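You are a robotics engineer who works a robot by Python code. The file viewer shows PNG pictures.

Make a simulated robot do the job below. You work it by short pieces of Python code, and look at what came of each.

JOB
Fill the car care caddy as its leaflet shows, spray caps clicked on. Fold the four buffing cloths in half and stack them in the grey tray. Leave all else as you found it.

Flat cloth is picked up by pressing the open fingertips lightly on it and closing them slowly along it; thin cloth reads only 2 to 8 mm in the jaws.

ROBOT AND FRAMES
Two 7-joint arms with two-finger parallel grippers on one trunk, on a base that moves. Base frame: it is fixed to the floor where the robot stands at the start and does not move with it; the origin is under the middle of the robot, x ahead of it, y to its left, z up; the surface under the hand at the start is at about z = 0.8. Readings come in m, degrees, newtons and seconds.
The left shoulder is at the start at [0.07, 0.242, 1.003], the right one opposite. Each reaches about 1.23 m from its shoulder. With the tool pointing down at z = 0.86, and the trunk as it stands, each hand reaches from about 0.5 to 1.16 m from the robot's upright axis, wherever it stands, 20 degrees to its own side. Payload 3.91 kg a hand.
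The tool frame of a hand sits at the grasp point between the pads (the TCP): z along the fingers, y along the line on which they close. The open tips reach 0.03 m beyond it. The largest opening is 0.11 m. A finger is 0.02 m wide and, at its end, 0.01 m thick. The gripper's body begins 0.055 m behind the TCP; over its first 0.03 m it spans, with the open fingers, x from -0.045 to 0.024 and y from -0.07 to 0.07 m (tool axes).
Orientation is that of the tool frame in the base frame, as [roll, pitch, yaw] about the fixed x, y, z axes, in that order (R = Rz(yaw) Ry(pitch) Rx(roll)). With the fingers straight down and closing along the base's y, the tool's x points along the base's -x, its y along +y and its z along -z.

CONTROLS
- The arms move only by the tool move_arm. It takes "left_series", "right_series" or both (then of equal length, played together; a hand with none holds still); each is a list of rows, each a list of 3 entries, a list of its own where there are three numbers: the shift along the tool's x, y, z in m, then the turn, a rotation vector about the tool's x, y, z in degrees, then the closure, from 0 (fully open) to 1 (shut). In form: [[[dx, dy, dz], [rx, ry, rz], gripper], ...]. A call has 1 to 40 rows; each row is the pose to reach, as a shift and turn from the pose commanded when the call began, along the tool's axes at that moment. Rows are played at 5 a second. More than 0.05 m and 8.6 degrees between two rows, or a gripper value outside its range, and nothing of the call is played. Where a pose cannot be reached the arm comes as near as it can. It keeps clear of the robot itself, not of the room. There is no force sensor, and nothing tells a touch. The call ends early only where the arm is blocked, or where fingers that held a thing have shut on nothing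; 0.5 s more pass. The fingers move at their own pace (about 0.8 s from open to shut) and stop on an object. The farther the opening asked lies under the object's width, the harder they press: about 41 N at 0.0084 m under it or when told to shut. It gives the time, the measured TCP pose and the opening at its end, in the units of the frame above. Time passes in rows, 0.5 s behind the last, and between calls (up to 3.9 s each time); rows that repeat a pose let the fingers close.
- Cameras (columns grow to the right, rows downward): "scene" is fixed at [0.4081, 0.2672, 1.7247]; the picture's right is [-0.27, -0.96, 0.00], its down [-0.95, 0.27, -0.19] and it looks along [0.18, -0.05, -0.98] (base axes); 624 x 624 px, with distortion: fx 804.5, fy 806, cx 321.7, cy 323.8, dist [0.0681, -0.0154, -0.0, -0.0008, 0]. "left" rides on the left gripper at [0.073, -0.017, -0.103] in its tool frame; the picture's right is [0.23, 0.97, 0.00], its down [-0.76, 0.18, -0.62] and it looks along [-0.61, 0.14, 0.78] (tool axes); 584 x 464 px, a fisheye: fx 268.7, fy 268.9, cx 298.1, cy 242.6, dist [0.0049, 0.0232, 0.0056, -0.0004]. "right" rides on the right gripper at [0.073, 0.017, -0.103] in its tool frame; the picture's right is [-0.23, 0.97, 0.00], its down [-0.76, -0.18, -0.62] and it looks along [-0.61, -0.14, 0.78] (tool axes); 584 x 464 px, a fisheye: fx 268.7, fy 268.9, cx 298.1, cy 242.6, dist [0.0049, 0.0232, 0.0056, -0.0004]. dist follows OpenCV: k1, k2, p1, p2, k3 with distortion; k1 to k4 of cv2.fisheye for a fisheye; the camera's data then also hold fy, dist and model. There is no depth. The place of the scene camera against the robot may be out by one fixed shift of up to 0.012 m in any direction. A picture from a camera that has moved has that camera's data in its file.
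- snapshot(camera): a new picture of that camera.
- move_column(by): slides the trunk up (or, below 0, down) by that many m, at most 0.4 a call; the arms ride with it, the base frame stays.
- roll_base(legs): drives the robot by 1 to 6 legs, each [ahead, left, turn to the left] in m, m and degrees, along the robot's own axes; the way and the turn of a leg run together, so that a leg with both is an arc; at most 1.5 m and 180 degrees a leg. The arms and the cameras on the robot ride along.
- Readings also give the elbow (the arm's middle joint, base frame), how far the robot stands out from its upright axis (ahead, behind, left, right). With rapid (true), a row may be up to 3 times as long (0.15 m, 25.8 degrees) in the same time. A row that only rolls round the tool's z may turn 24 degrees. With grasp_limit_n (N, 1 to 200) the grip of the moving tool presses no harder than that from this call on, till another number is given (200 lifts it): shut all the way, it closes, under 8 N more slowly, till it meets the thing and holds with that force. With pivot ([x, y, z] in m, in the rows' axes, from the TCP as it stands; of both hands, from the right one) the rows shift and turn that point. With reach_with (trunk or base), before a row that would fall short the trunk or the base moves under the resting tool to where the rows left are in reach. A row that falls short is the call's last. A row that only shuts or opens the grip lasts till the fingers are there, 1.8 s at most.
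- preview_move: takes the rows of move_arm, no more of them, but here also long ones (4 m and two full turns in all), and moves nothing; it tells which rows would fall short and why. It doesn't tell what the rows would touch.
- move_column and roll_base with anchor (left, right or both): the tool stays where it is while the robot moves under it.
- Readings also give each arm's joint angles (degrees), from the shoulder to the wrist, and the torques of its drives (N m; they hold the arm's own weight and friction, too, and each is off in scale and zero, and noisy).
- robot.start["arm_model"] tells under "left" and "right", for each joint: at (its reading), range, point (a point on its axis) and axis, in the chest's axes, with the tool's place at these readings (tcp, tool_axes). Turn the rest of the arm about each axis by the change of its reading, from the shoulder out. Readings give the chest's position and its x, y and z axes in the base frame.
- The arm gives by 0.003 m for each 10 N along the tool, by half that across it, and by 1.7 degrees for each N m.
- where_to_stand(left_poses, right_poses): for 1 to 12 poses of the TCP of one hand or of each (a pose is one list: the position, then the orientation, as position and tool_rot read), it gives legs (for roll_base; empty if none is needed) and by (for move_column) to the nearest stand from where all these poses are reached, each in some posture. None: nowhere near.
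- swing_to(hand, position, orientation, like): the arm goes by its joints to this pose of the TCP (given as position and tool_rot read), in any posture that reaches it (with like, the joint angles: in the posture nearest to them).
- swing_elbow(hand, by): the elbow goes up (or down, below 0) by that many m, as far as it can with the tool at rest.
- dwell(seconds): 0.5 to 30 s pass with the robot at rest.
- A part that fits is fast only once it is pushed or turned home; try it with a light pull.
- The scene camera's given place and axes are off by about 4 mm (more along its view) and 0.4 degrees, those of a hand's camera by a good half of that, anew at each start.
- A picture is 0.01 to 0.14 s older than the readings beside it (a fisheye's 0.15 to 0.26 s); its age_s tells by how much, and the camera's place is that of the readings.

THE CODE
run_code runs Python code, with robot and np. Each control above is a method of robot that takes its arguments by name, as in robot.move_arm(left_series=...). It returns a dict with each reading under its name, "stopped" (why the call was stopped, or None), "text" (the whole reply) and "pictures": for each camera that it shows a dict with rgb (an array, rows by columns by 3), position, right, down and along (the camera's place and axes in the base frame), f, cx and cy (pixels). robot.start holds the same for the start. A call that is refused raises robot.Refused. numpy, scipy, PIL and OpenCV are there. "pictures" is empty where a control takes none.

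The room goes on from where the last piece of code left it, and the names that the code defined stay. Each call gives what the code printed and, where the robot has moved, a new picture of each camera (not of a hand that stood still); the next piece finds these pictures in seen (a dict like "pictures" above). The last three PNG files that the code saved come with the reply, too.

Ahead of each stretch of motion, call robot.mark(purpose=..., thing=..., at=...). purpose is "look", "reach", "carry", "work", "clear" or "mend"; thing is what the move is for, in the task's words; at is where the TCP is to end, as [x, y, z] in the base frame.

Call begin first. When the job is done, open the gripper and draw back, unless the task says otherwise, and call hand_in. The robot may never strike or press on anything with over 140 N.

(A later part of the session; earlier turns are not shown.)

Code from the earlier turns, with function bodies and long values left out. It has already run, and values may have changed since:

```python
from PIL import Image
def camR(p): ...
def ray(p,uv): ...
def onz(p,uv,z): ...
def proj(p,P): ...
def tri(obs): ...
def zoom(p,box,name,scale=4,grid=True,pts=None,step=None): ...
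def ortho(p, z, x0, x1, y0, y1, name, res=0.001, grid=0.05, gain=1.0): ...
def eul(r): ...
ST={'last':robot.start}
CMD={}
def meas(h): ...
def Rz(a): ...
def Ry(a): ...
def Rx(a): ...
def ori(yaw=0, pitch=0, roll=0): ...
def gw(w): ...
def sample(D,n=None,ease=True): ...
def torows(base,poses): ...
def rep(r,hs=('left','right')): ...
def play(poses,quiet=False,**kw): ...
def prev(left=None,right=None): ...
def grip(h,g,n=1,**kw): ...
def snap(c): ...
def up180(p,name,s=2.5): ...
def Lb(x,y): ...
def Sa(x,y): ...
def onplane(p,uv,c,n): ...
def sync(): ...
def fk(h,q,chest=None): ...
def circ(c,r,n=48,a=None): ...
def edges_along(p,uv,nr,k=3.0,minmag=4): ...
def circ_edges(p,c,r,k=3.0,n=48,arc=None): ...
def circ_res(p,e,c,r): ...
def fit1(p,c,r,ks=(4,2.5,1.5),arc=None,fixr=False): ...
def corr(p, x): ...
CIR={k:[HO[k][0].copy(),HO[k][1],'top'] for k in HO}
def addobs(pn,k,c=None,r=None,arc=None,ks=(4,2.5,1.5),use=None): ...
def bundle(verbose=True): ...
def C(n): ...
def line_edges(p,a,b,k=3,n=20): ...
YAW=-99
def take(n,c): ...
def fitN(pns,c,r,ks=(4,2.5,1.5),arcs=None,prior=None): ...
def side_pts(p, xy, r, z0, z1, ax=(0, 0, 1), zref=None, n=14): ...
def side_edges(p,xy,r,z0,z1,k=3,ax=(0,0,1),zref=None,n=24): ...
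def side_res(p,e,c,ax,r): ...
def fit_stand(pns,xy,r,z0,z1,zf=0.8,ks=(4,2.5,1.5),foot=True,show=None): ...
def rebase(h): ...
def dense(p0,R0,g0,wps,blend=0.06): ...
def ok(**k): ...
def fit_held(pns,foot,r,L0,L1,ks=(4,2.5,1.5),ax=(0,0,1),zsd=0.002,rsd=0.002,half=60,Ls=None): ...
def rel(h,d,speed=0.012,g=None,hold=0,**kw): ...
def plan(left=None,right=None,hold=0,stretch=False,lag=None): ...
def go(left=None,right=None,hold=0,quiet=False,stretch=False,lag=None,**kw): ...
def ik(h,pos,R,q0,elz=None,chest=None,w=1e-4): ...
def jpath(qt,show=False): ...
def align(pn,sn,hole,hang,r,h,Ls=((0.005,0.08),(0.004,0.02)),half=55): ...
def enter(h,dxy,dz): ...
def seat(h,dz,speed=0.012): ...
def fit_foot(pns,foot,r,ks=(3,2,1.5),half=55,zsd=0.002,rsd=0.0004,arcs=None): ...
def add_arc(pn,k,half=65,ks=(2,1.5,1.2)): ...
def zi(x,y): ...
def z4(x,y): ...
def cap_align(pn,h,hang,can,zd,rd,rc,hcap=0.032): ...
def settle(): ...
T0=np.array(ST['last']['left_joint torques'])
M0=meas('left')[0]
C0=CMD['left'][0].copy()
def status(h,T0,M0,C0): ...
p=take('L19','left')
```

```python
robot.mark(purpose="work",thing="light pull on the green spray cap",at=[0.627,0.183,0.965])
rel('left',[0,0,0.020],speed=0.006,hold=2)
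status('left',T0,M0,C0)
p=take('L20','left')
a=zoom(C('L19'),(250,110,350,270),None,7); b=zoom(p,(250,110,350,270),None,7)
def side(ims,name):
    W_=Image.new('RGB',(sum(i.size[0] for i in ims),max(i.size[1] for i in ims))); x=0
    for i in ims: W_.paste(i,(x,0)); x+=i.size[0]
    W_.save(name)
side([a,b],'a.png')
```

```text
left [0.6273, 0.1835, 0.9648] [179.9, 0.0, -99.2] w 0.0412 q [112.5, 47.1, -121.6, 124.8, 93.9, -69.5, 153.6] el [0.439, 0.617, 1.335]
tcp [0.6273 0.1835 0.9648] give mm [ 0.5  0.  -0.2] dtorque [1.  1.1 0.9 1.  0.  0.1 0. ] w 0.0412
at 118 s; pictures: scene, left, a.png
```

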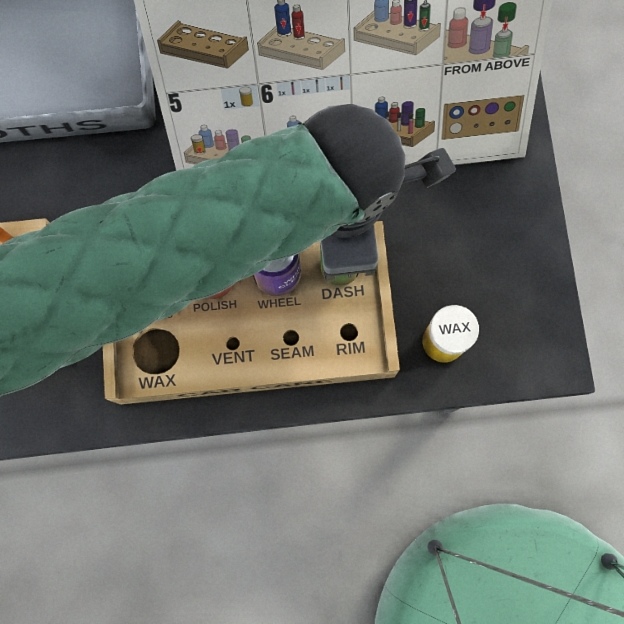

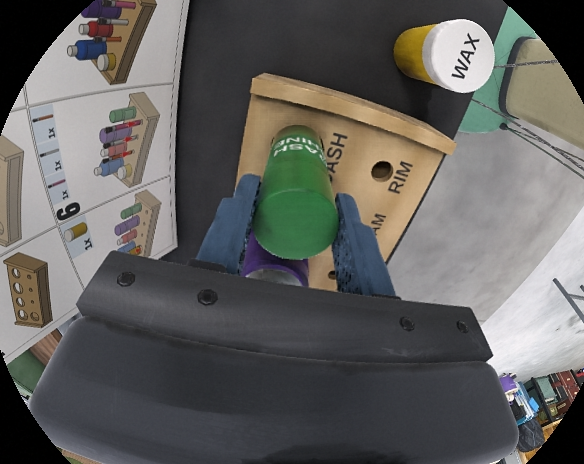

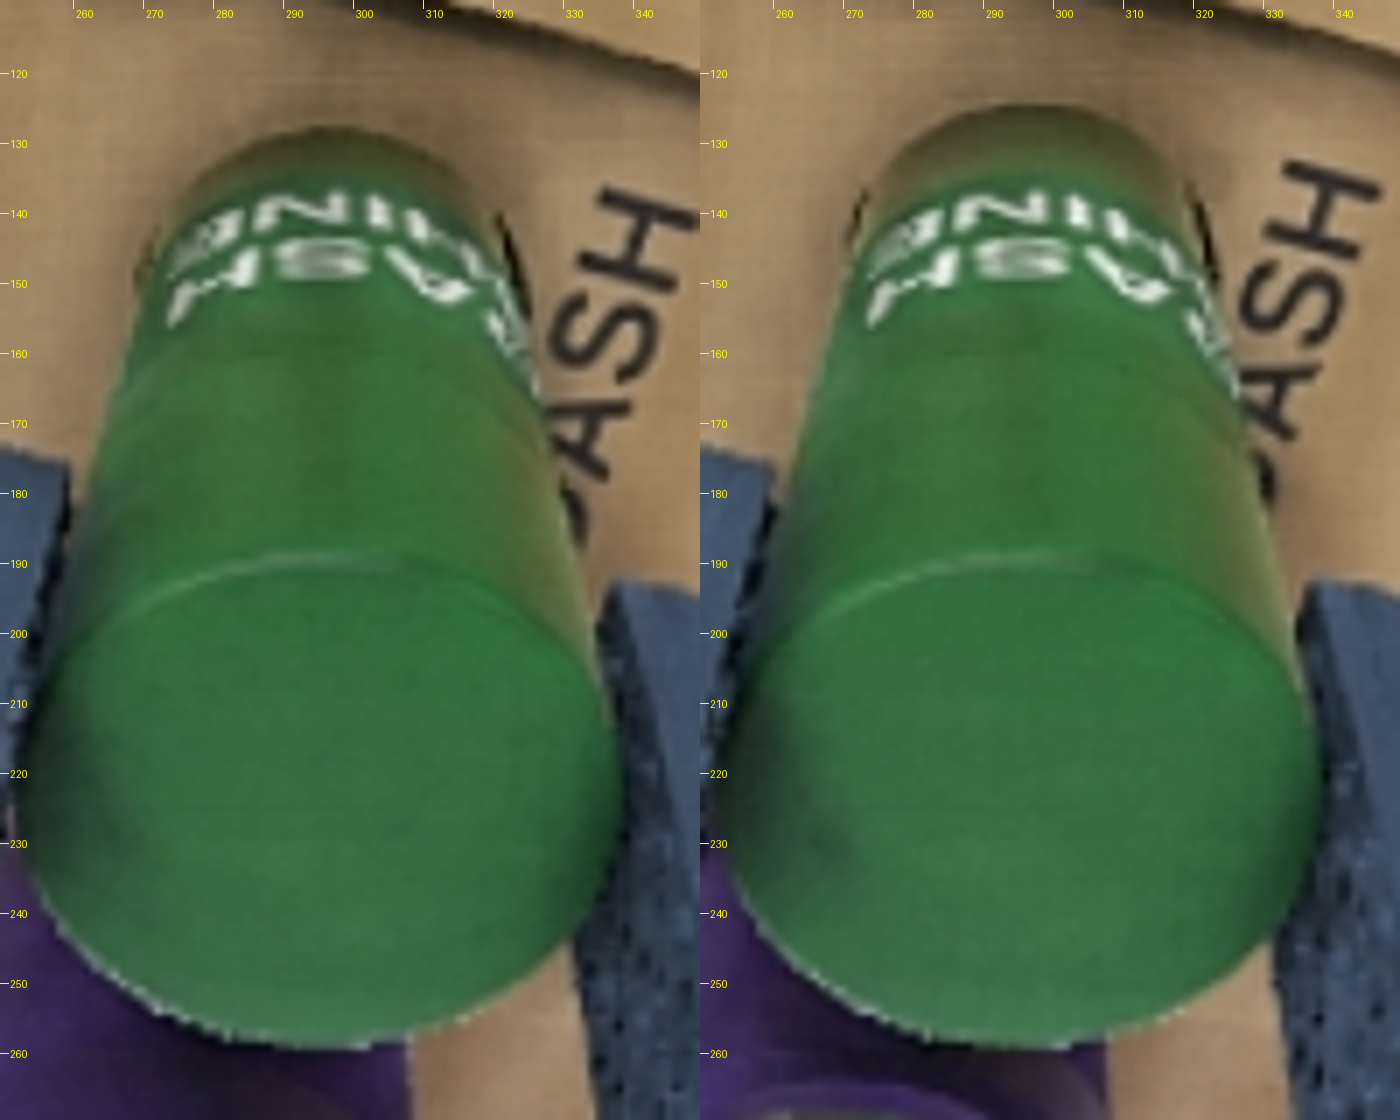

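```python
rel('left',[0,0,-0.0115],speed=0.006); status('left',T0,M0,C0)
robot.mark(purpose="clear",thing="green can with its cap",at=[0.627,0.183,1.03])
c=CMD['left'][0].copy()
play({'left':[(c+[0,0,0.001],CMD['left'][1],gw(0.06))]},quiet=True)
p=C('L13'); pts=[]
BR={'orange':np.array([0.7553,0.5333]),'grey':np.array([0.7008,0.5426]),'pink':np.array([0.6462,0.5514])}
for k,r0 in (('orange',0.0062),('grey',0.0077),('pink',0.009)):
    xy,r_,m,E=fit_stand(['L13','L4'] ,BR[k],r0,0.845,0.875,foot=False,ks=(2.5,1.5)); print(k,xy.round(4),round(2*r_,4),m); pts.append(E[0])
    for z in np.arange(0.88,0.975,0.01): pts.append(proj(p,np.r_[BR[k],z])[None])
zoom(p,(390,130,584,330),'a.png',6,pts=np.concatenate(pts))
p=C('R2'); zoom(p,(500,115,584,230),'b.png',9,pts=np.concatenate([proj(p,np.r_[BR[k],z])[None] for k in BR for z in np.arange(0.88,0.975,0.01)]))
```

```text
left [0.6263, 0.1831, 0.9548] [-180.0, 0.1, -99.2] w 0.0412 q [111.6, 47.0, -121.9, 124.7, 92.8, -69.0, 154.1] el [0.442, 0.616, 1.33]
tcp [0.6263 0.1831 0.9548] give mm [-0.5 -0.4  1.3] dtorque [-0.8  0.7 -1.8  1.1 -0.   0.1  0. ] w 0.0412
orange [0.7551 0.5333] 0.0127 0.08274690731303441
grey [0.7007 0.5427] 0.0153 0.13481363236420077
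pink [0.6464 0.5515] 0.0174 0.2520417313257881
at 120 s; pictures: scene, left, a.png, b.png
```

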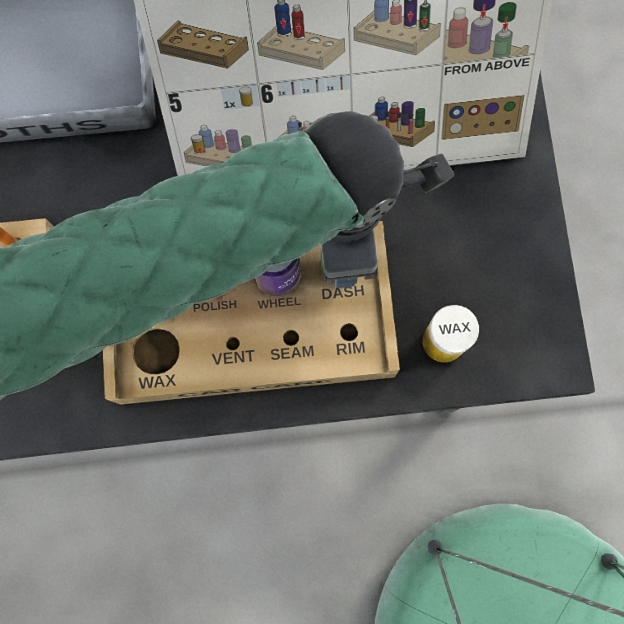

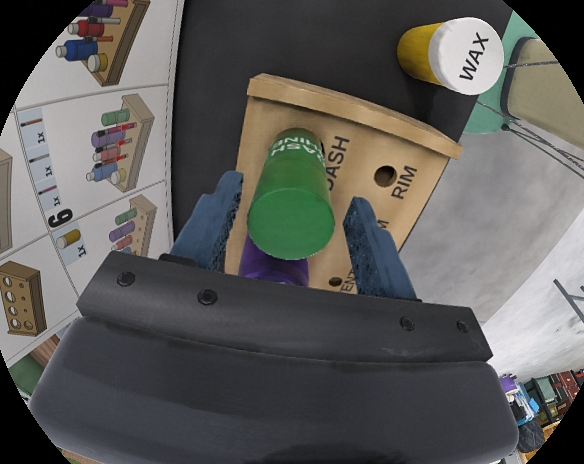

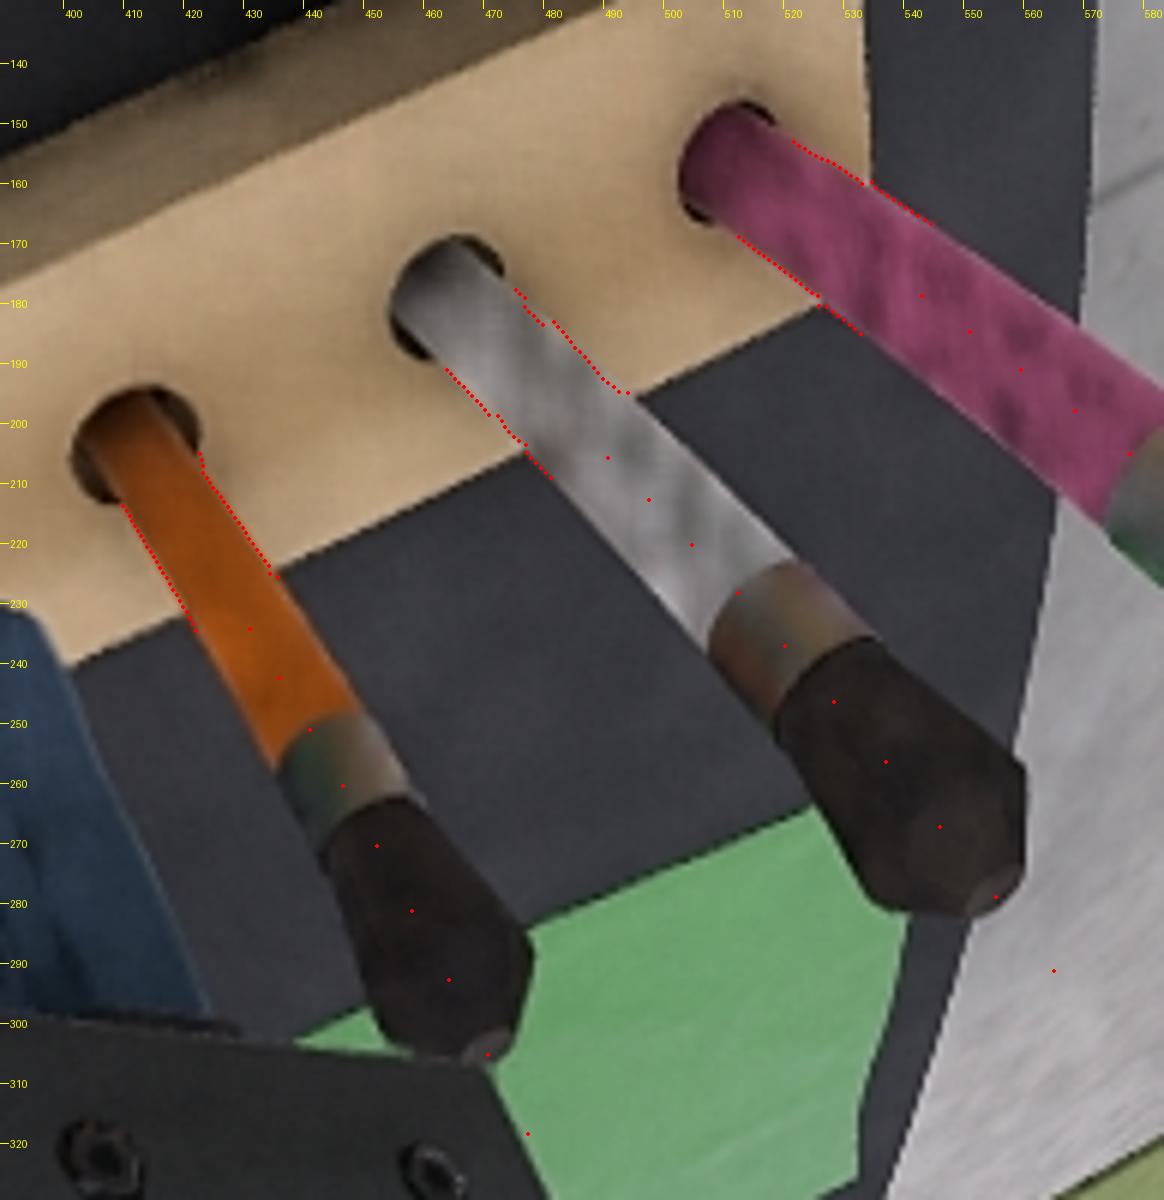

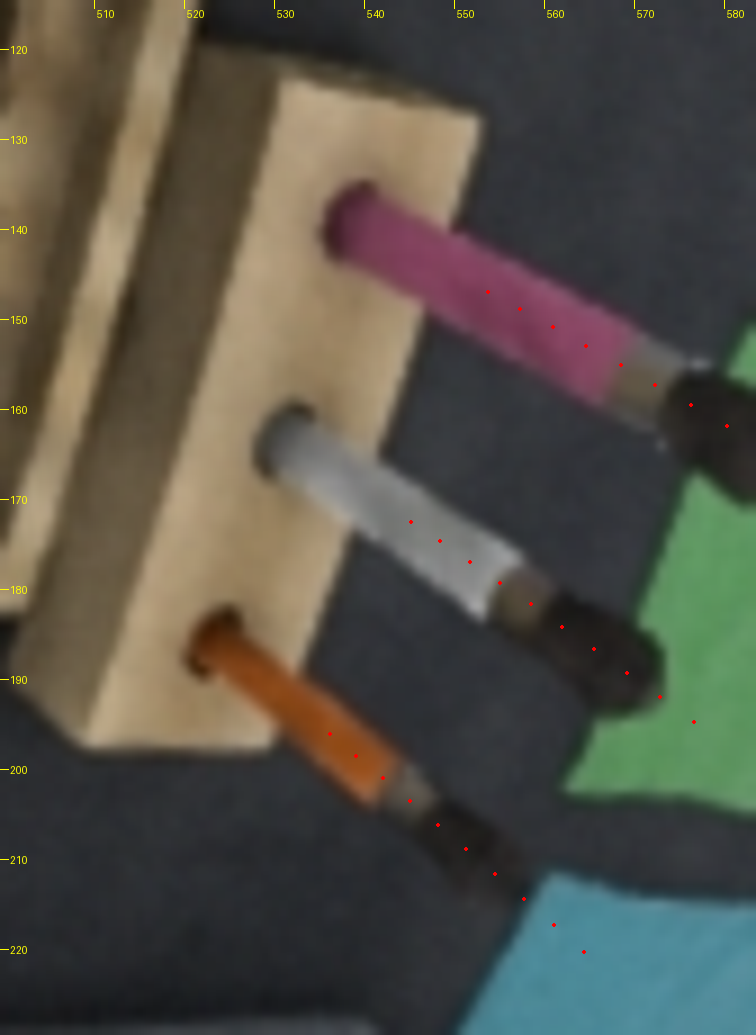

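```python
RB=ori(-55,40); zb=RB.apply([0,0,1])
ZG={'pink':0.905,'grey':0.895,'orange':0.885}
def btcp(xy,z): return np.r_[xy,z]-0.018*zb
c=CMD['left'][0].copy(); so=btcp(BR['pink'],ZG['pink'])-0.075*zb
W=[(c+[0,0,0.10],None,None),([0.60,0.59,1.06],ori(-50,36),gw(0.045)),(so,RB,gw(0.045),0.03)]
if ok(left=W):
    robot.mark(purpose="reach",thing="pink rim brush",at=btcp(BR['pink'],ZG['pink']).round(3).tolist())
    go(left=W)
    settle()
    p=take('L21','left'); s=take('S15','scene'); p=take('R14','right')
    print(fitN(['R14','R4','R3'],[1.0355,-0.061,0.833],0.0257,ks=(2.5,1.5),arcs=[None,(90,270),None]))
    print(fit1(C('R14'),[1.0355,-0.061,0.833],0.0257)[:2])
    # leaflet's top right corner
    TR=np.array([0.856,-0.092,1.064]); ims=[]
    for n in ('L1','L2','L3','R10','R14'):
        u=proj(C(n),TR).round().astype(int); print(n,u)
        ims.append(zoom(C(n),(u[0]-20,u[1]-20,u[0]+20,u[1]+20),None,8,pts=proj(C(n),TR)))
    side(ims,'a.png')
```

```text
every row is in reach
left [0.6121, 0.6024, 0.9765] [179.6, 40.0, 124.2] w 0.0451 q [120.6, 98.3, -125.1, 110.8, 113.9, -58.1, -51.2] el [0.04, 0.782, 1.16]
(array([ 1.03567549, -0.06107712,  0.83081922]), np.float64(0.025821183630436385), 0.11752517127908416)
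(array([ 1.03595972, -0.06044418,  0.833     ]), np.float64(0.025553564025467754))
L1 [ 17 178]
L2 [ 50 122]
L3 [-53  33]
R10 [650 258]
R14 [ 72 436]
at 126 s; pictures: scene, left, a.png
```

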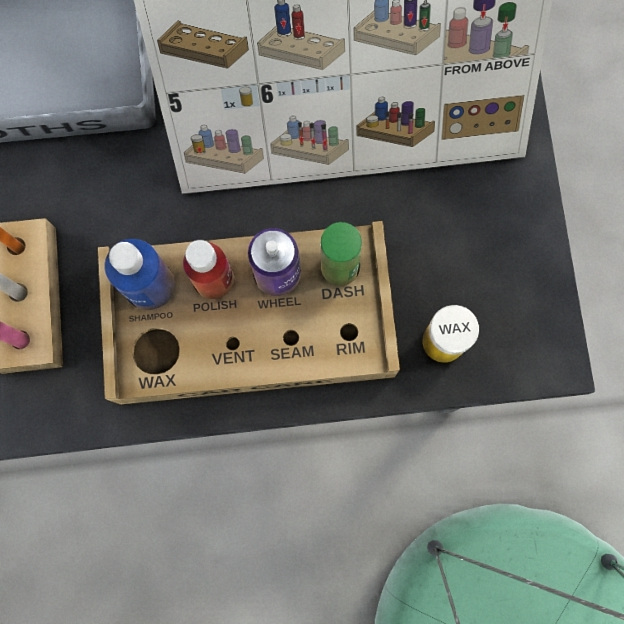

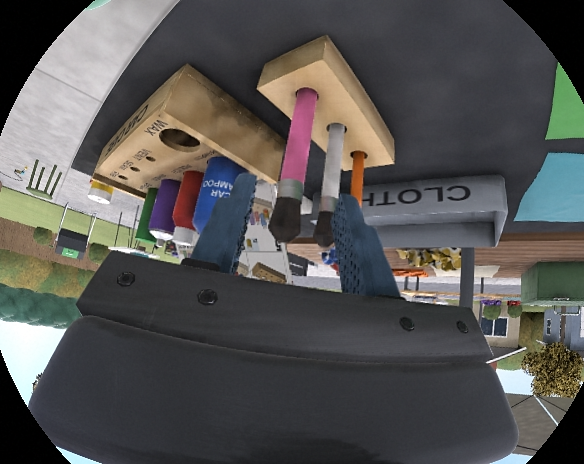

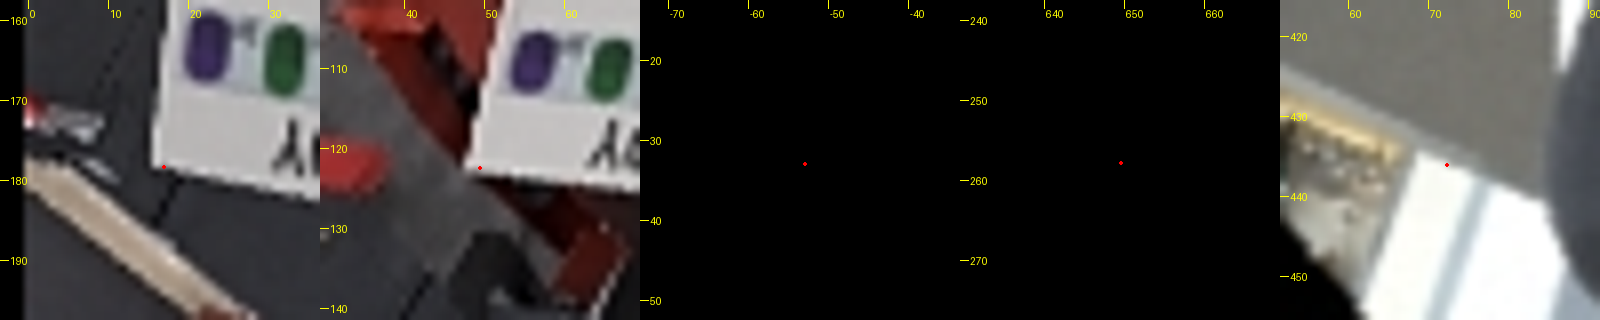

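```python
robot.mark(purpose="reach",thing="purple spray cap",at=[1.036,-0.061,0.843])
rebase('right')
go(right=[([1.0358,-0.061,0.843],ori(YAW),None,0.025)])
r=grip('right',1.0,grasp_limit_n=24)
HC=meas('right')[0][2]-0.8; print('hang',HC)
e=np.array(r['right_elbow']); w=meas('right')[0]+[0,0,0.19]; u=(e-w)/np.linalg.norm(e-w); v=np.array([0.853,-0.098,1.064])-w; print('axis to corner',np.linalg.norm(v-u*(v@u)))
PC=fit1(C('S15'),[0.638,0.253,0.9428],0.022,ks=(2,1.5))[0][:2]; print(PC)
W=[([1.036,-0.061,1.15],None),([0.80,0.06,1.15],None),([PC[0]+0.003,PC[1]-0.004,1.07],None,None,0.042,0.04),([PC[0],PC[1],0.967+HC],None,None,0.02)]
if 0.047<r['right_width']<0.054 and ok(right=W):
    robot.mark(purpose="carry",thing="purple spray cap onto the purple can",at=[PC[0],PC[1],0.938+HC])
    go(right=W); settle()
    p=take('R15','right'); s=take('S16','scene')
    for k in ('vent','seam','wax'): addobs('R15',k,ks=(3,2,1.5),use=p)
    cb,ct,cd=cap_align('R15','right',HC,PC,0.9428,0.022,0.0256,hcap=0.033)
```

```text
right [1.0359, -0.0612, 0.8427] [179.9, 0.1, 81.2] w 0.0781 q [83.7, 11.6, -98.4, 46.2, -88.0, 78.2, -46.3] el [0.603, -0.315, 1.138]
right [1.0361, -0.0611, 0.8432] [179.9, 0.2, 81.2] w 0.047 q [83.7, 11.5, -98.5, 46.1, -88.0, 78.3, -46.3] el [0.603, -0.314, 1.139]
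hang 0.043199999999999905
axis to corner 0.06079556760589001
[0.63826241 0.25286645]
at 130 s; pictures: scene, right
```

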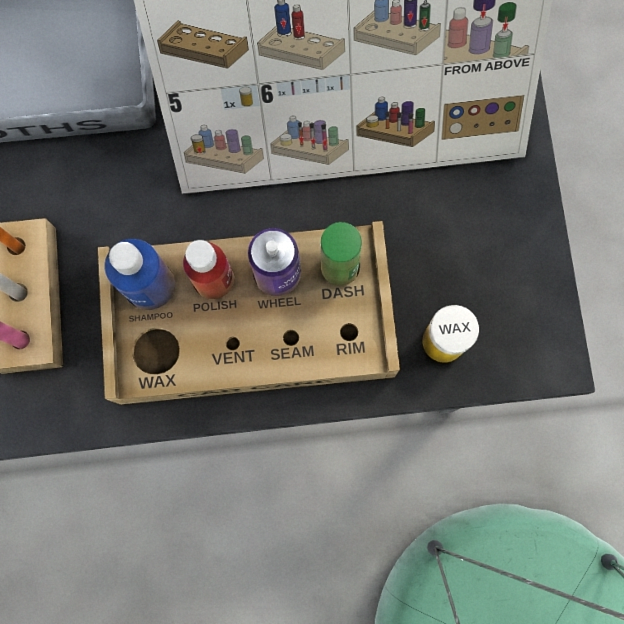

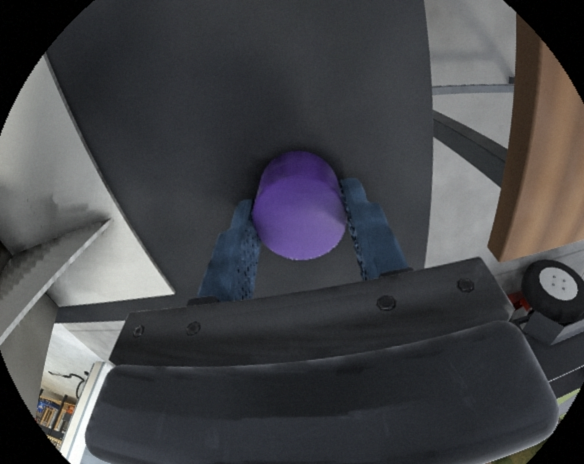

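```python
if ok(right=W):
    robot.mark(purpose="carry",thing="purple spray cap onto the purple can",at=[PC[0],PC[1],0.938+HC])
    go(right=W); settle()
    p=take('R15','right'); s=take('S16','scene')
    for k in ('vent','seam','wax'): addobs('R15',k,ks=(3,2,1.5),use=p)
    cb,ct,cd=cap_align('R15','right',HC,PC,0.9428,0.022,0.0256,hcap=0.033)
```

```text
every row is in reach
right [0.6365, 0.2522, 1.0088] [179.9, 0.2, 81.2] w 0.0508 q [97.0, 4.8, -97.0, 97.8, -84.5, 82.6, 11.0] el [0.608, -0.251, 1.265]
R15 vent [0.5738 0.3219 0.8549] 0.0146 48 0.14 OK
R15 seam [0.5621 0.2583 0.855 ] 0.0171 48 0.12 OK
R15 wax [0.5891 0.4053 0.8549] 0.0516 38 0.12 OK
tcp [0.6365 0.2517 1.0084] cap bottom [0.6367 0.2528 0.9652] 0.16 top [0.6367 0.2526 0.9982] 0.0518 0.27
dome [0.6382 0.2531 0.9428] 0.0449 0.15 fixed r [0.6385 0.2536 0.9428] earlier [0.63826241 0.25286645]
shift from bottom [  1.6   0.3 -22.4] from top [  1.5   0.5 -55.4]
at 136 s; pictures: scene, right, a.png
```

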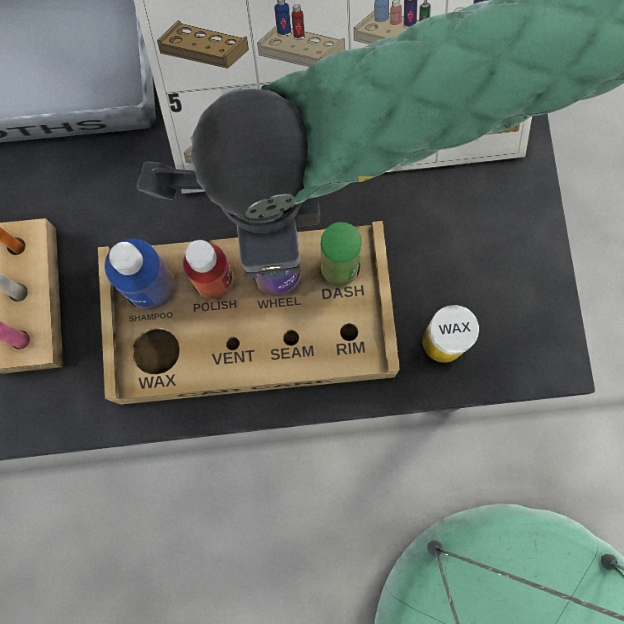

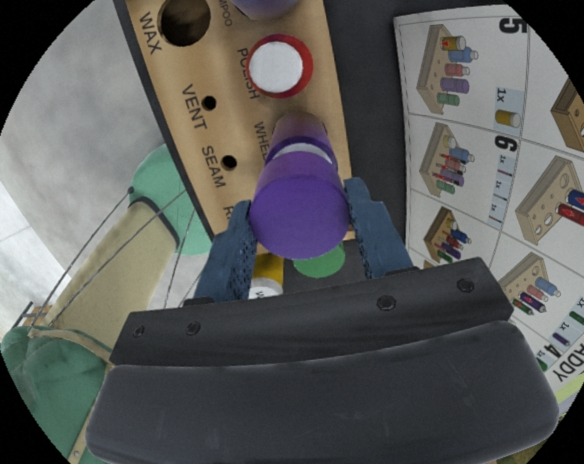

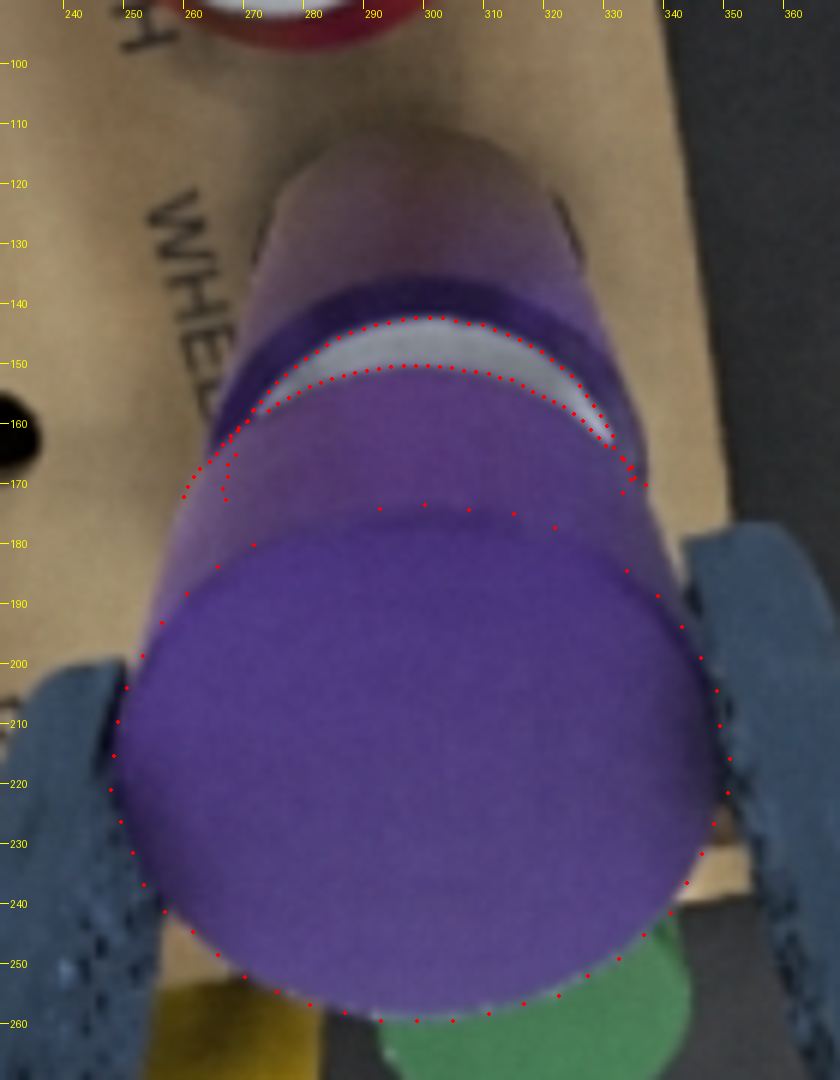

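```python
T0=np.array(ST['last']['right_joint torques']); M0=meas('right')[0]; C0=CMD['right'][0].copy()
go(right=[(C0+[0.0016,0.0004,-0.008],None,None,0.008),(C0+[0.0016,0.0004,-0.027],None,None,0.006)])
status('right',T0,M0,C0)
capz=meas('right')[0][2]-HC; print('cap bottom',capz)
if capz<0.9425:
    robot.mark(purpose="work",thing="press the purple spray cap until it clicks",at=[0.638,0.253,0.938+HC])
    rel('right',[0,0,-0.011],speed=0.003,hold=1)
    status('right',T0,M0,C0); print('cap bottom',meas('right')[0][2]-HC)
p=take('R16','right'); zoom(p,(230,100,370,280),'a.png',6)
```

```text
right [0.6384, 0.2521, 0.983] [179.9, 0.0, 81.2] w 0.051 q [95.5, 4.7, -98.2, 97.5, -86.1, 81.3, 10.9] el [0.61, -0.25, 1.25]
tcp [0.6384 0.2521 0.983 ] give mm [0.3 0.  1.6] dtorque [-2.3  0.6 -1.   1.2 -0.   0.1 -0. ] w 0.051
cap bottom 0.9398000000000001
right [0.6385, 0.2524, 0.9815] [179.8, -0.2, 81.3] w 0.0511 q [95.2, 4.6, -98.3, 97.2, -86.4, 81.2, 10.7] el [0.61, -0.249, 1.247]
tcp [0.6385 0.2524 0.9815] give mm [ 0.4  0.3 11.1] dtorque [-14.7  -1.7 -12.4   1.7   0.1   0.1  -0. ] w 0.0511
cap bottom 0.9383000000000001
at 139 s; pictures: scene, right, a.png
```

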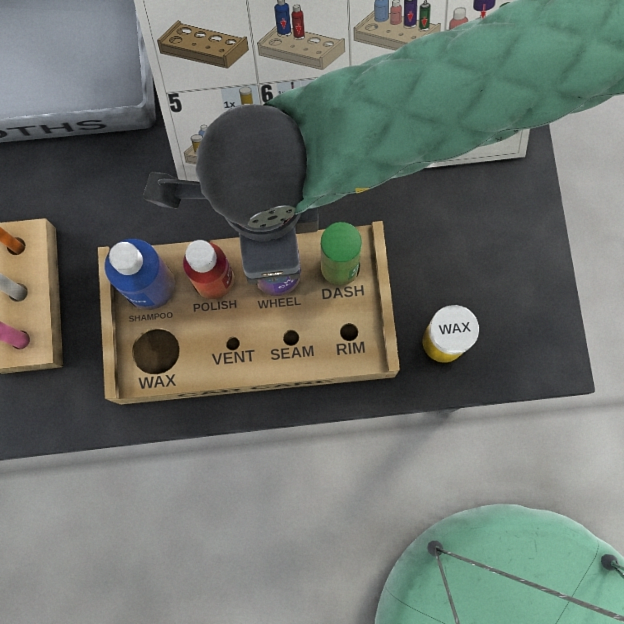

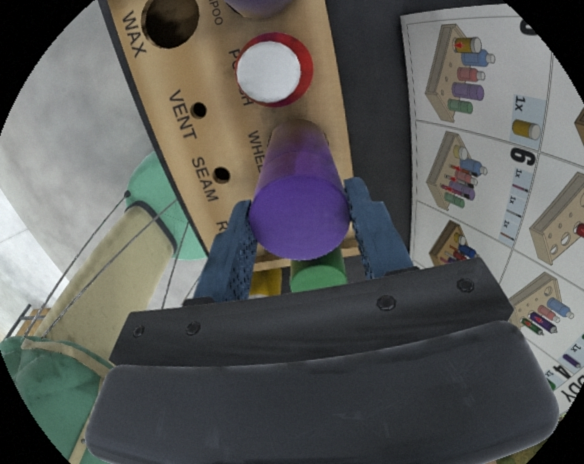

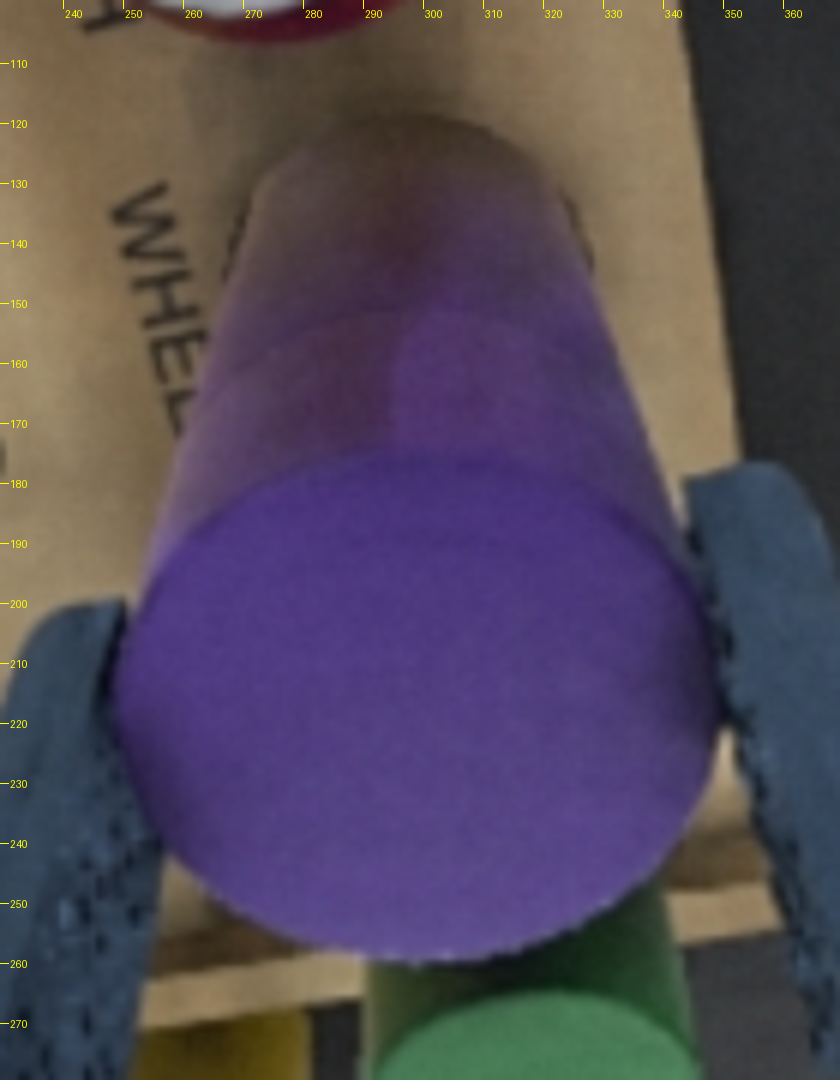

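```python
robot.mark(purpose="work",thing="light pull on the purple spray cap",at=[0.638,0.253,0.992])
rel('right',[0,0,0.022],speed=0.006,hold=2)
status('right',T0,M0,C0)
p=take('R17','right'); s=take('S17','scene')
side([zoom(C('R16'),(245,105,355,270),None,7),zoom(p,(245,105,355,270),None,7)],'a.png')
```

```text
right [0.6386, 0.2523, 0.9917] [179.9, 0.0, 81.2] w 0.051 q [96.4, 4.7, -98.1, 97.5, -85.2, 81.4, 10.9] el [0.609, -0.25, 1.258]
tcp [0.6386 0.2523 0.9917] give mm [ 0.5  0.2 -0.7] dtorque [-0.1  0.8  1.7  0.3  0.  -0.   0.2] w 0.051
at 140 s; pictures: scene, right, a.png
```

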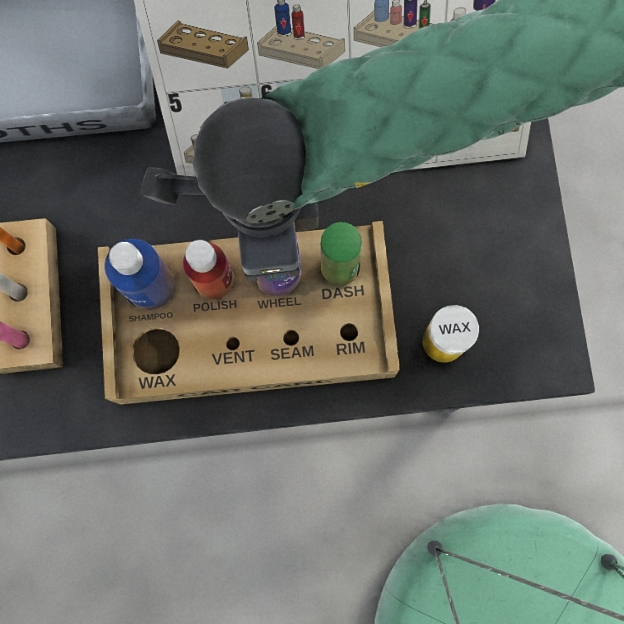

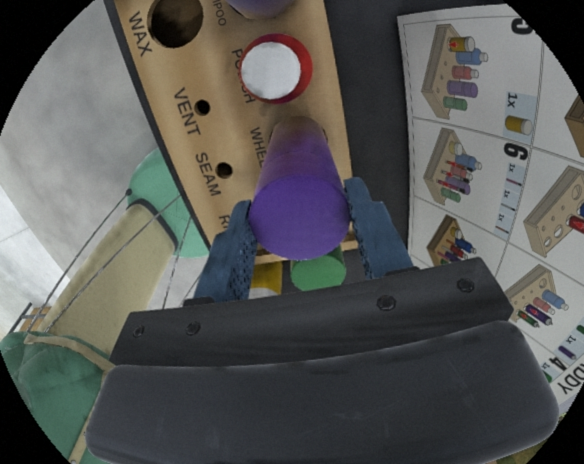

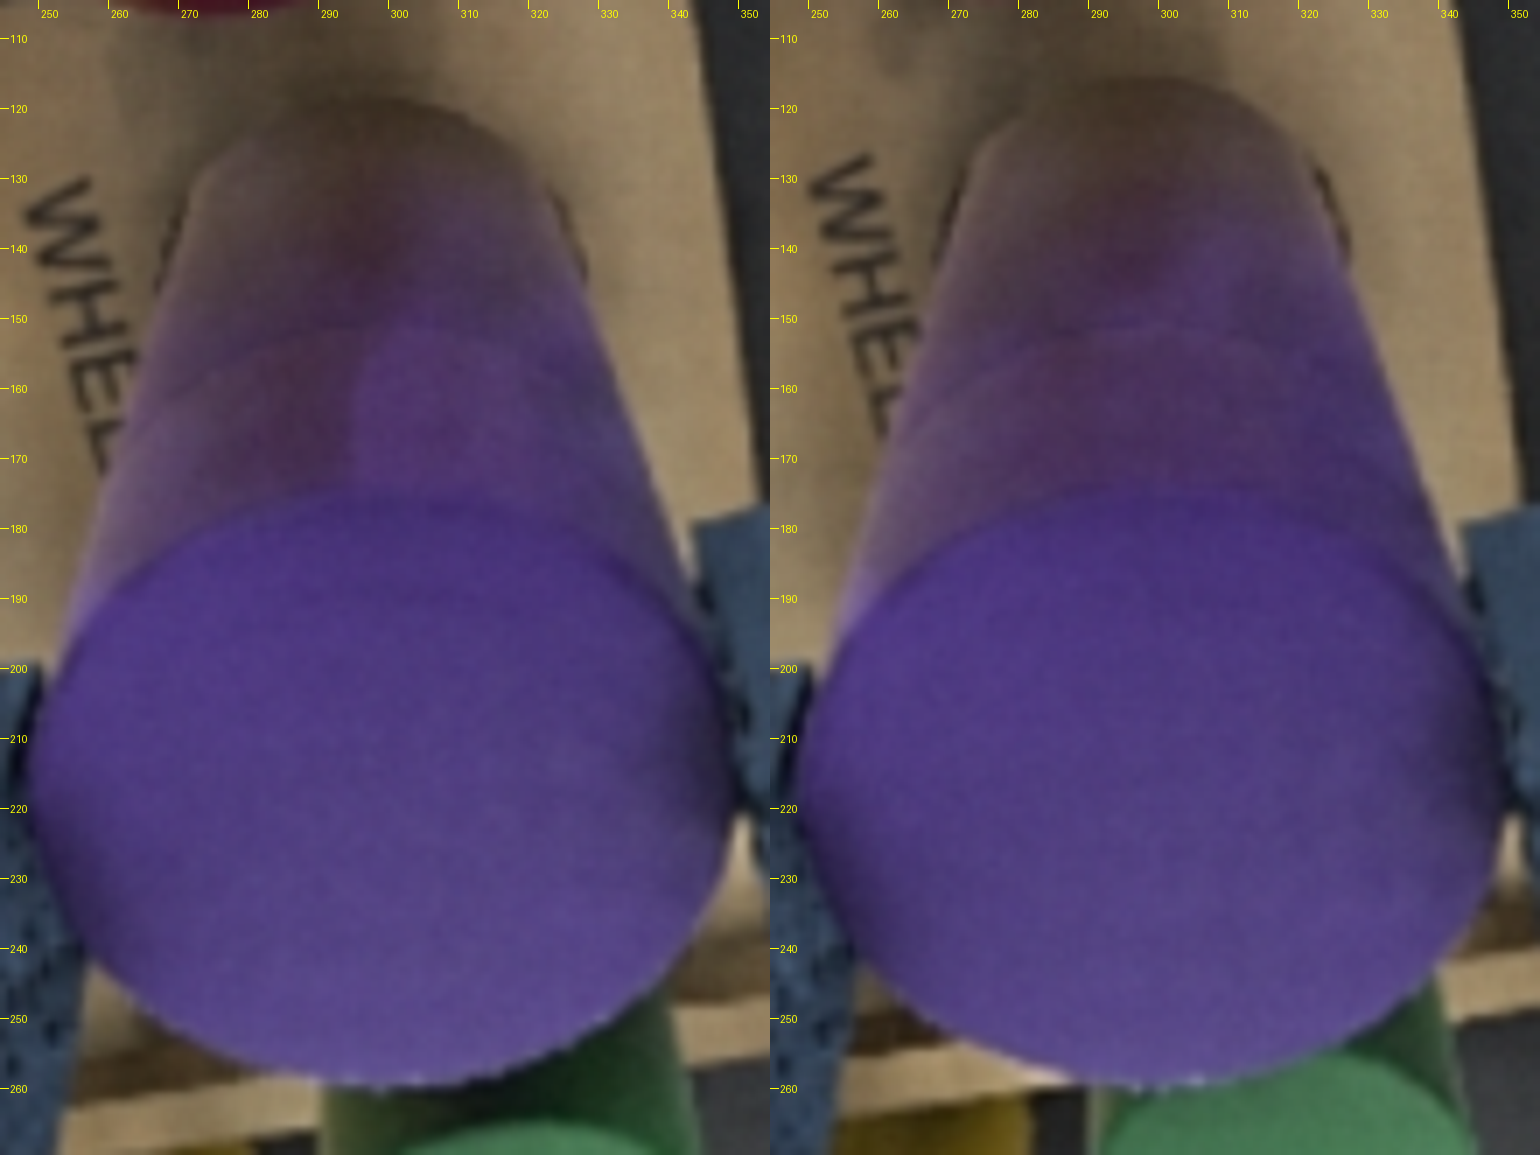

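```python
rel('right',[0,0,-0.012],speed=0.006); status('right',T0,M0,C0)
c_,r_,m=fitN(['S15','L16','R11','R2'],[0.521,0.085,0.88],0.0262,ks=(3,2,1.5)); print('wax lid',c_,2*r_,m); WX=c_
xy,r_,m,E=fit_stand(['L16','R11'],WX[:2],0.0248,0.815,0.85); print('jar',xy,2*r_,m)
zoom(C('L16'),(375,5,485,105),'a.png',7,pts=np.r_[E[0],proj(C('L16'),circ(WX,0.0262)),proj(C('L16'),circ(WX-[0,0,0.015],0.0262))])
print(onz(C('S15'),[Sa(998,930),Sa(957,553),Sa(246,620),Sa(263,995),Sa(272,618),Sa(290,992)],0.868).round(3))
robot.mark(purpose="clear",thing="purple can with its cap",at=[0.638,0.253,1.05])
c=CMD['right'][0].copy()
play({'right':[(c+[0,0,0.001],CMD['right'][1],gw(0.072))]},quiet=True)
W=[(c+[0,0,0.075],None,None),([WX[0]+0.01,WX[1]+0.015,1.05],ori(-55),gw(0.076)),([WX[0],WX[1],0.96],ori(-50),None,0.035)]
if ok(right=W):
    robot.mark(purpose="reach",thing="wax jar",at=[WX[0],WX[1],0.892])
    go(right=W); settle()
    p=take('R18','right'); print(fit1(p,WX,0.0262))
```

```text
right [0.6387, 0.2523, 0.9816] [179.9, -0.1, 81.2] w 0.051 q [95.8, 4.6, -98.6, 97.4, -85.9, 80.8, 10.9] el [0.61, -0.249, 1.252]
tcp [0.6387 0.2523 0.9816] give mm [0.6 0.2 1.2] dtorque [ 0.7 -0.5  1.5  0.6  0.2  0.   0.1] w 0.051
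wax lid [0.51891397 0.08600174 0.88528222] 0.05185683645870202 0.33711257733450384
jar [0.51788222 0.08539175] 0.050456061102785915 0.1823380822158978
[[0.492 0.155 0.868]
 [0.66  0.124 0.868]
 [0.716 0.437 0.868]
 [0.552 0.467 0.868]
 [0.714 0.425 0.868]
 [0.55  0.456 0.868]]
every row is in reach
right [0.5182, 0.0846, 0.9592] [-179.9, 0.4, 130.0] w 0.075 q [93.6, 21.6, -99.6, 124.9, -92.5, 81.6, -26.8] el [0.586, -0.408, 1.231]
(array([0.51890152, 0.0867599 , 0.88528222]), np.float64(0.025538241890345537), array([[332.18279018, 185.44269235],
       [334.25316755, 181.69133194],
       [336.07255802, 177.78583881],
       [336.78877328, 173.53240162],
       [337.44363247, 169.24596938],
       [337.26594901, 164.86113356],
       [336.30331266, 160.52740347],
       [334.93014107, 156.22705802],
       [332.9895445 , 152.02698534],
       [329.98781841, 148.39548283],
       [325.96678683, 145.74693965],
       [322.42498597, 142.57706626],
       [318.17416542, 140.2601925 ],
       [313.70984813, 138.19694425],
       [308.92935286, 136.74821887],
       [303.9248415 , 136.21124249],
       [298.8858002 , 136.13743932],
       [293.95920151, 137.13231141],
       [289.03172763, 137.96040494],
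       [284.1177345 , 139.1385617 ],
       [280.53209769, 142.75682565],
       [276.29675944, 145.04042862],
       [272.95649852, 148.36983332],
       [269.17015814, 151.38313937],
       [267.0313776 , 155.54779947],
       [265.71916912, 159.92378216],
       [264.61808045, 164.24299061],
       [264.36450068, 168.6306441 ],
       [264.51038597, 172.97537684],
       [265.48028241, 177.18288364],
       [266.97288658, 181.20552588],
       [269.14205313, 184.89145949],
       [271.58675943, 188.39000109],
       [274.34324116, 191.70053927],
       [277.8172857 , 194.29113383],
       [281.3962033 , 196.75455516],
       [285.32257118, 198.68876314],
       [289.49305831, 200.0805776 ],
       [293.78555314, 201.09386728],
       [298.16196114, 201.895425  ],
       [302.62204795, 201.88694652],
       [306.99760696, 201.07439379],
       [311.38254349, 200.41335853],
       [315.4884261 , 198.78301124],
       [319.44211598, 196.90215391],
       [323.1306435 , 194.59152335],
       [326.64852258, 192.03931498],
       [329.67994238, 188.94679719]]), 0.21367303486745043)
at 146 s; pictures: scene, right, a.png
```

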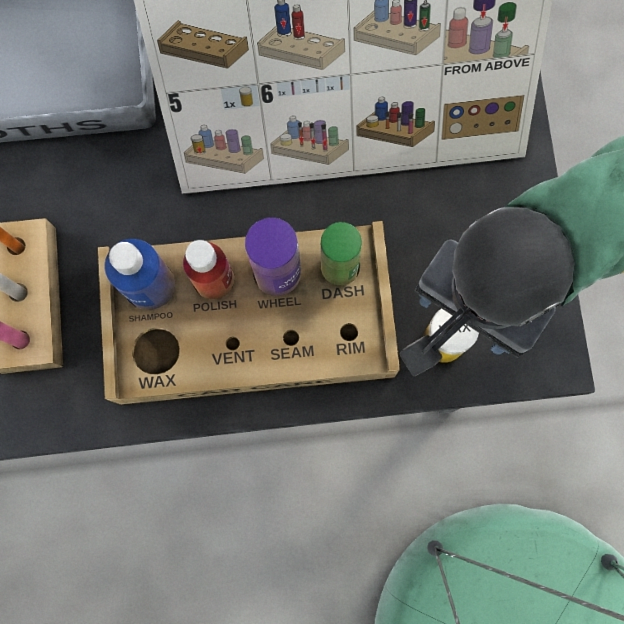

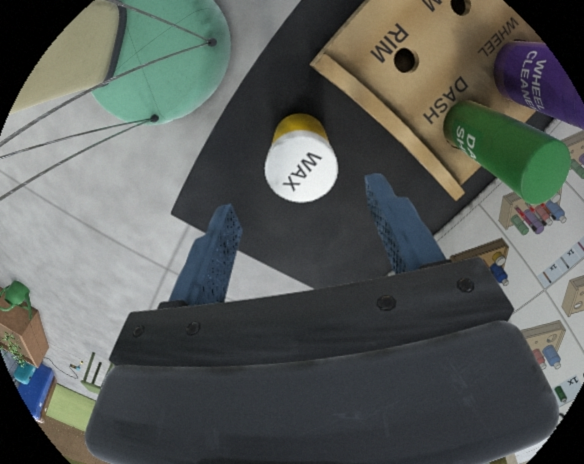

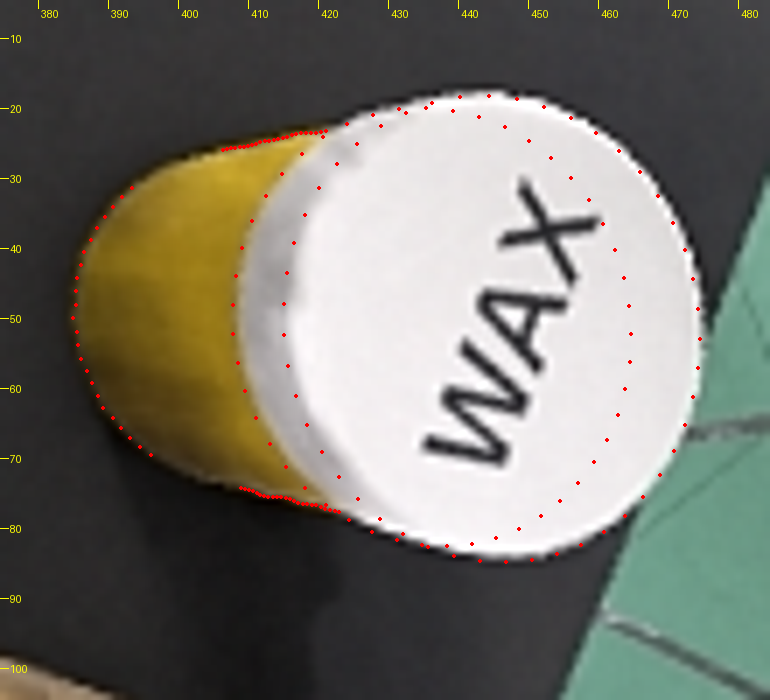

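```python
rebase('right')
go(right=[([0.5186,0.0862,0.898],ori(-50),None,0.025)])
r=grip('right',1.0,grasp_limit_n=22)
HW=meas('right')[0][2]-0.8; print('hang',HW)
h=CIR['wax'][0]
W=[([0.519,0.087,0.90+HW],ori(-48)),([h[0]-0.002,h[1]-0.008,0.90+HW],ori(-9),None,0.042,0.025),([h[0],h[1],0.871+HW],ori(-9),None,0.02)]
if 0.046<r['right_width']<0.054 and ok(right=W):
    robot.mark(purpose="carry",thing="wax jar to the WAX hole",at=[h[0],h[1],0.814+HW])
    go(right=W); settle()
    p=take('R19','right'); s=take('S18','scene'); pl=take('L22','left')
    for k in ('vent','seam','rim'): addobs('R19',k,ks=(3,2,1.5),use=p)
    add_arc('R19','wax',55); bundle(False)
    x,d=align('R19','S18','wax',HW,0.025,'right',Ls=((0.005,0.045),(0.004,0.02)))
    x2,E=fit_foot(['R19','S18'],x[:3],0.025); d2=CIR['wax'][0]-x2[:3]; print(d2)
```

```text
right [0.5183, 0.0862, 0.8982] [179.8, -0.3, 130.0] w 0.075 q [89.9, 21.2, -103.4, 123.7, -98.2, 78.3, -26.6] el [0.587, -0.404, 1.194]
right [0.5182, 0.0867, 0.898] [-179.9, -0.5, 130.0] w 0.0508 q [89.8, 21.1, -103.3, 123.6, -97.9, 78.4, -26.8] el [0.587, -0.404, 1.193]
hang 0.09799999999999998
every row is in reach
right [0.5882, 0.4055, 0.9712] [179.8, -0.1, 171.1] w 0.0508 q [92.1, -11.2, -95.6, 84.9, -87.8, 83.6, -75.3] el [0.593, -0.101, 1.218]
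R19 vent [0.5734 0.3232 0.8549] 0.0148 48 0.07 OK
R19 seam [0.562  0.2594 0.855 ] 0.0172 48 0.05 OK
R19 rim [0.5504 0.1956 0.855 ] 0.0195 48 0.05 OK
R19 wax arc [-0.8  1.5  0. ] 48 0.05
   poor R2 rim 0.38
   poor R3 vent 0.32
   poor R3 seam 0.33
   poor R3 rim 0.39
   poor L7 gcap 0.4
scene [  2.1  -1.7 -11.1] [ 0.01 -0.03  0.19] sd [2.6 2.7 1.6]
left [ 2.1  0.7 -0.4] [ 0.    0.15 -0.07] sd [0.5 0.8 1. ]
right [-0.9 -1.7  0.3] [0.13 0.21 0.22] sd [0.4 0.8 1. ]
foot [0.5894 0.4058 0.8757] d 0.0504 tilt deg [ 0.73 -0.8 ] res 0.06
foot [0.5896 0.4057 0.8751] d 0.0505 tilt deg [ 0.65 -0.74] res 0.07
foot [0.5849 0.4032 0.8751] d 0.0408 tilt deg [-9.54 -2.79] res 0.14
hole [0.5888 0.4056 0.855 ] tcp foot [0.5882 0.4053 0.8751] -> shift mm [ -0.5  -0.2 -20.7]
['R19', 'S18'] foot [0.5894 0.4057 0.8755] d 0.0503 res 0.07
[-0.00050472 -0.00015953 -0.02053414]
at 152 s; pictures: scene, right, a.png, b.png
```

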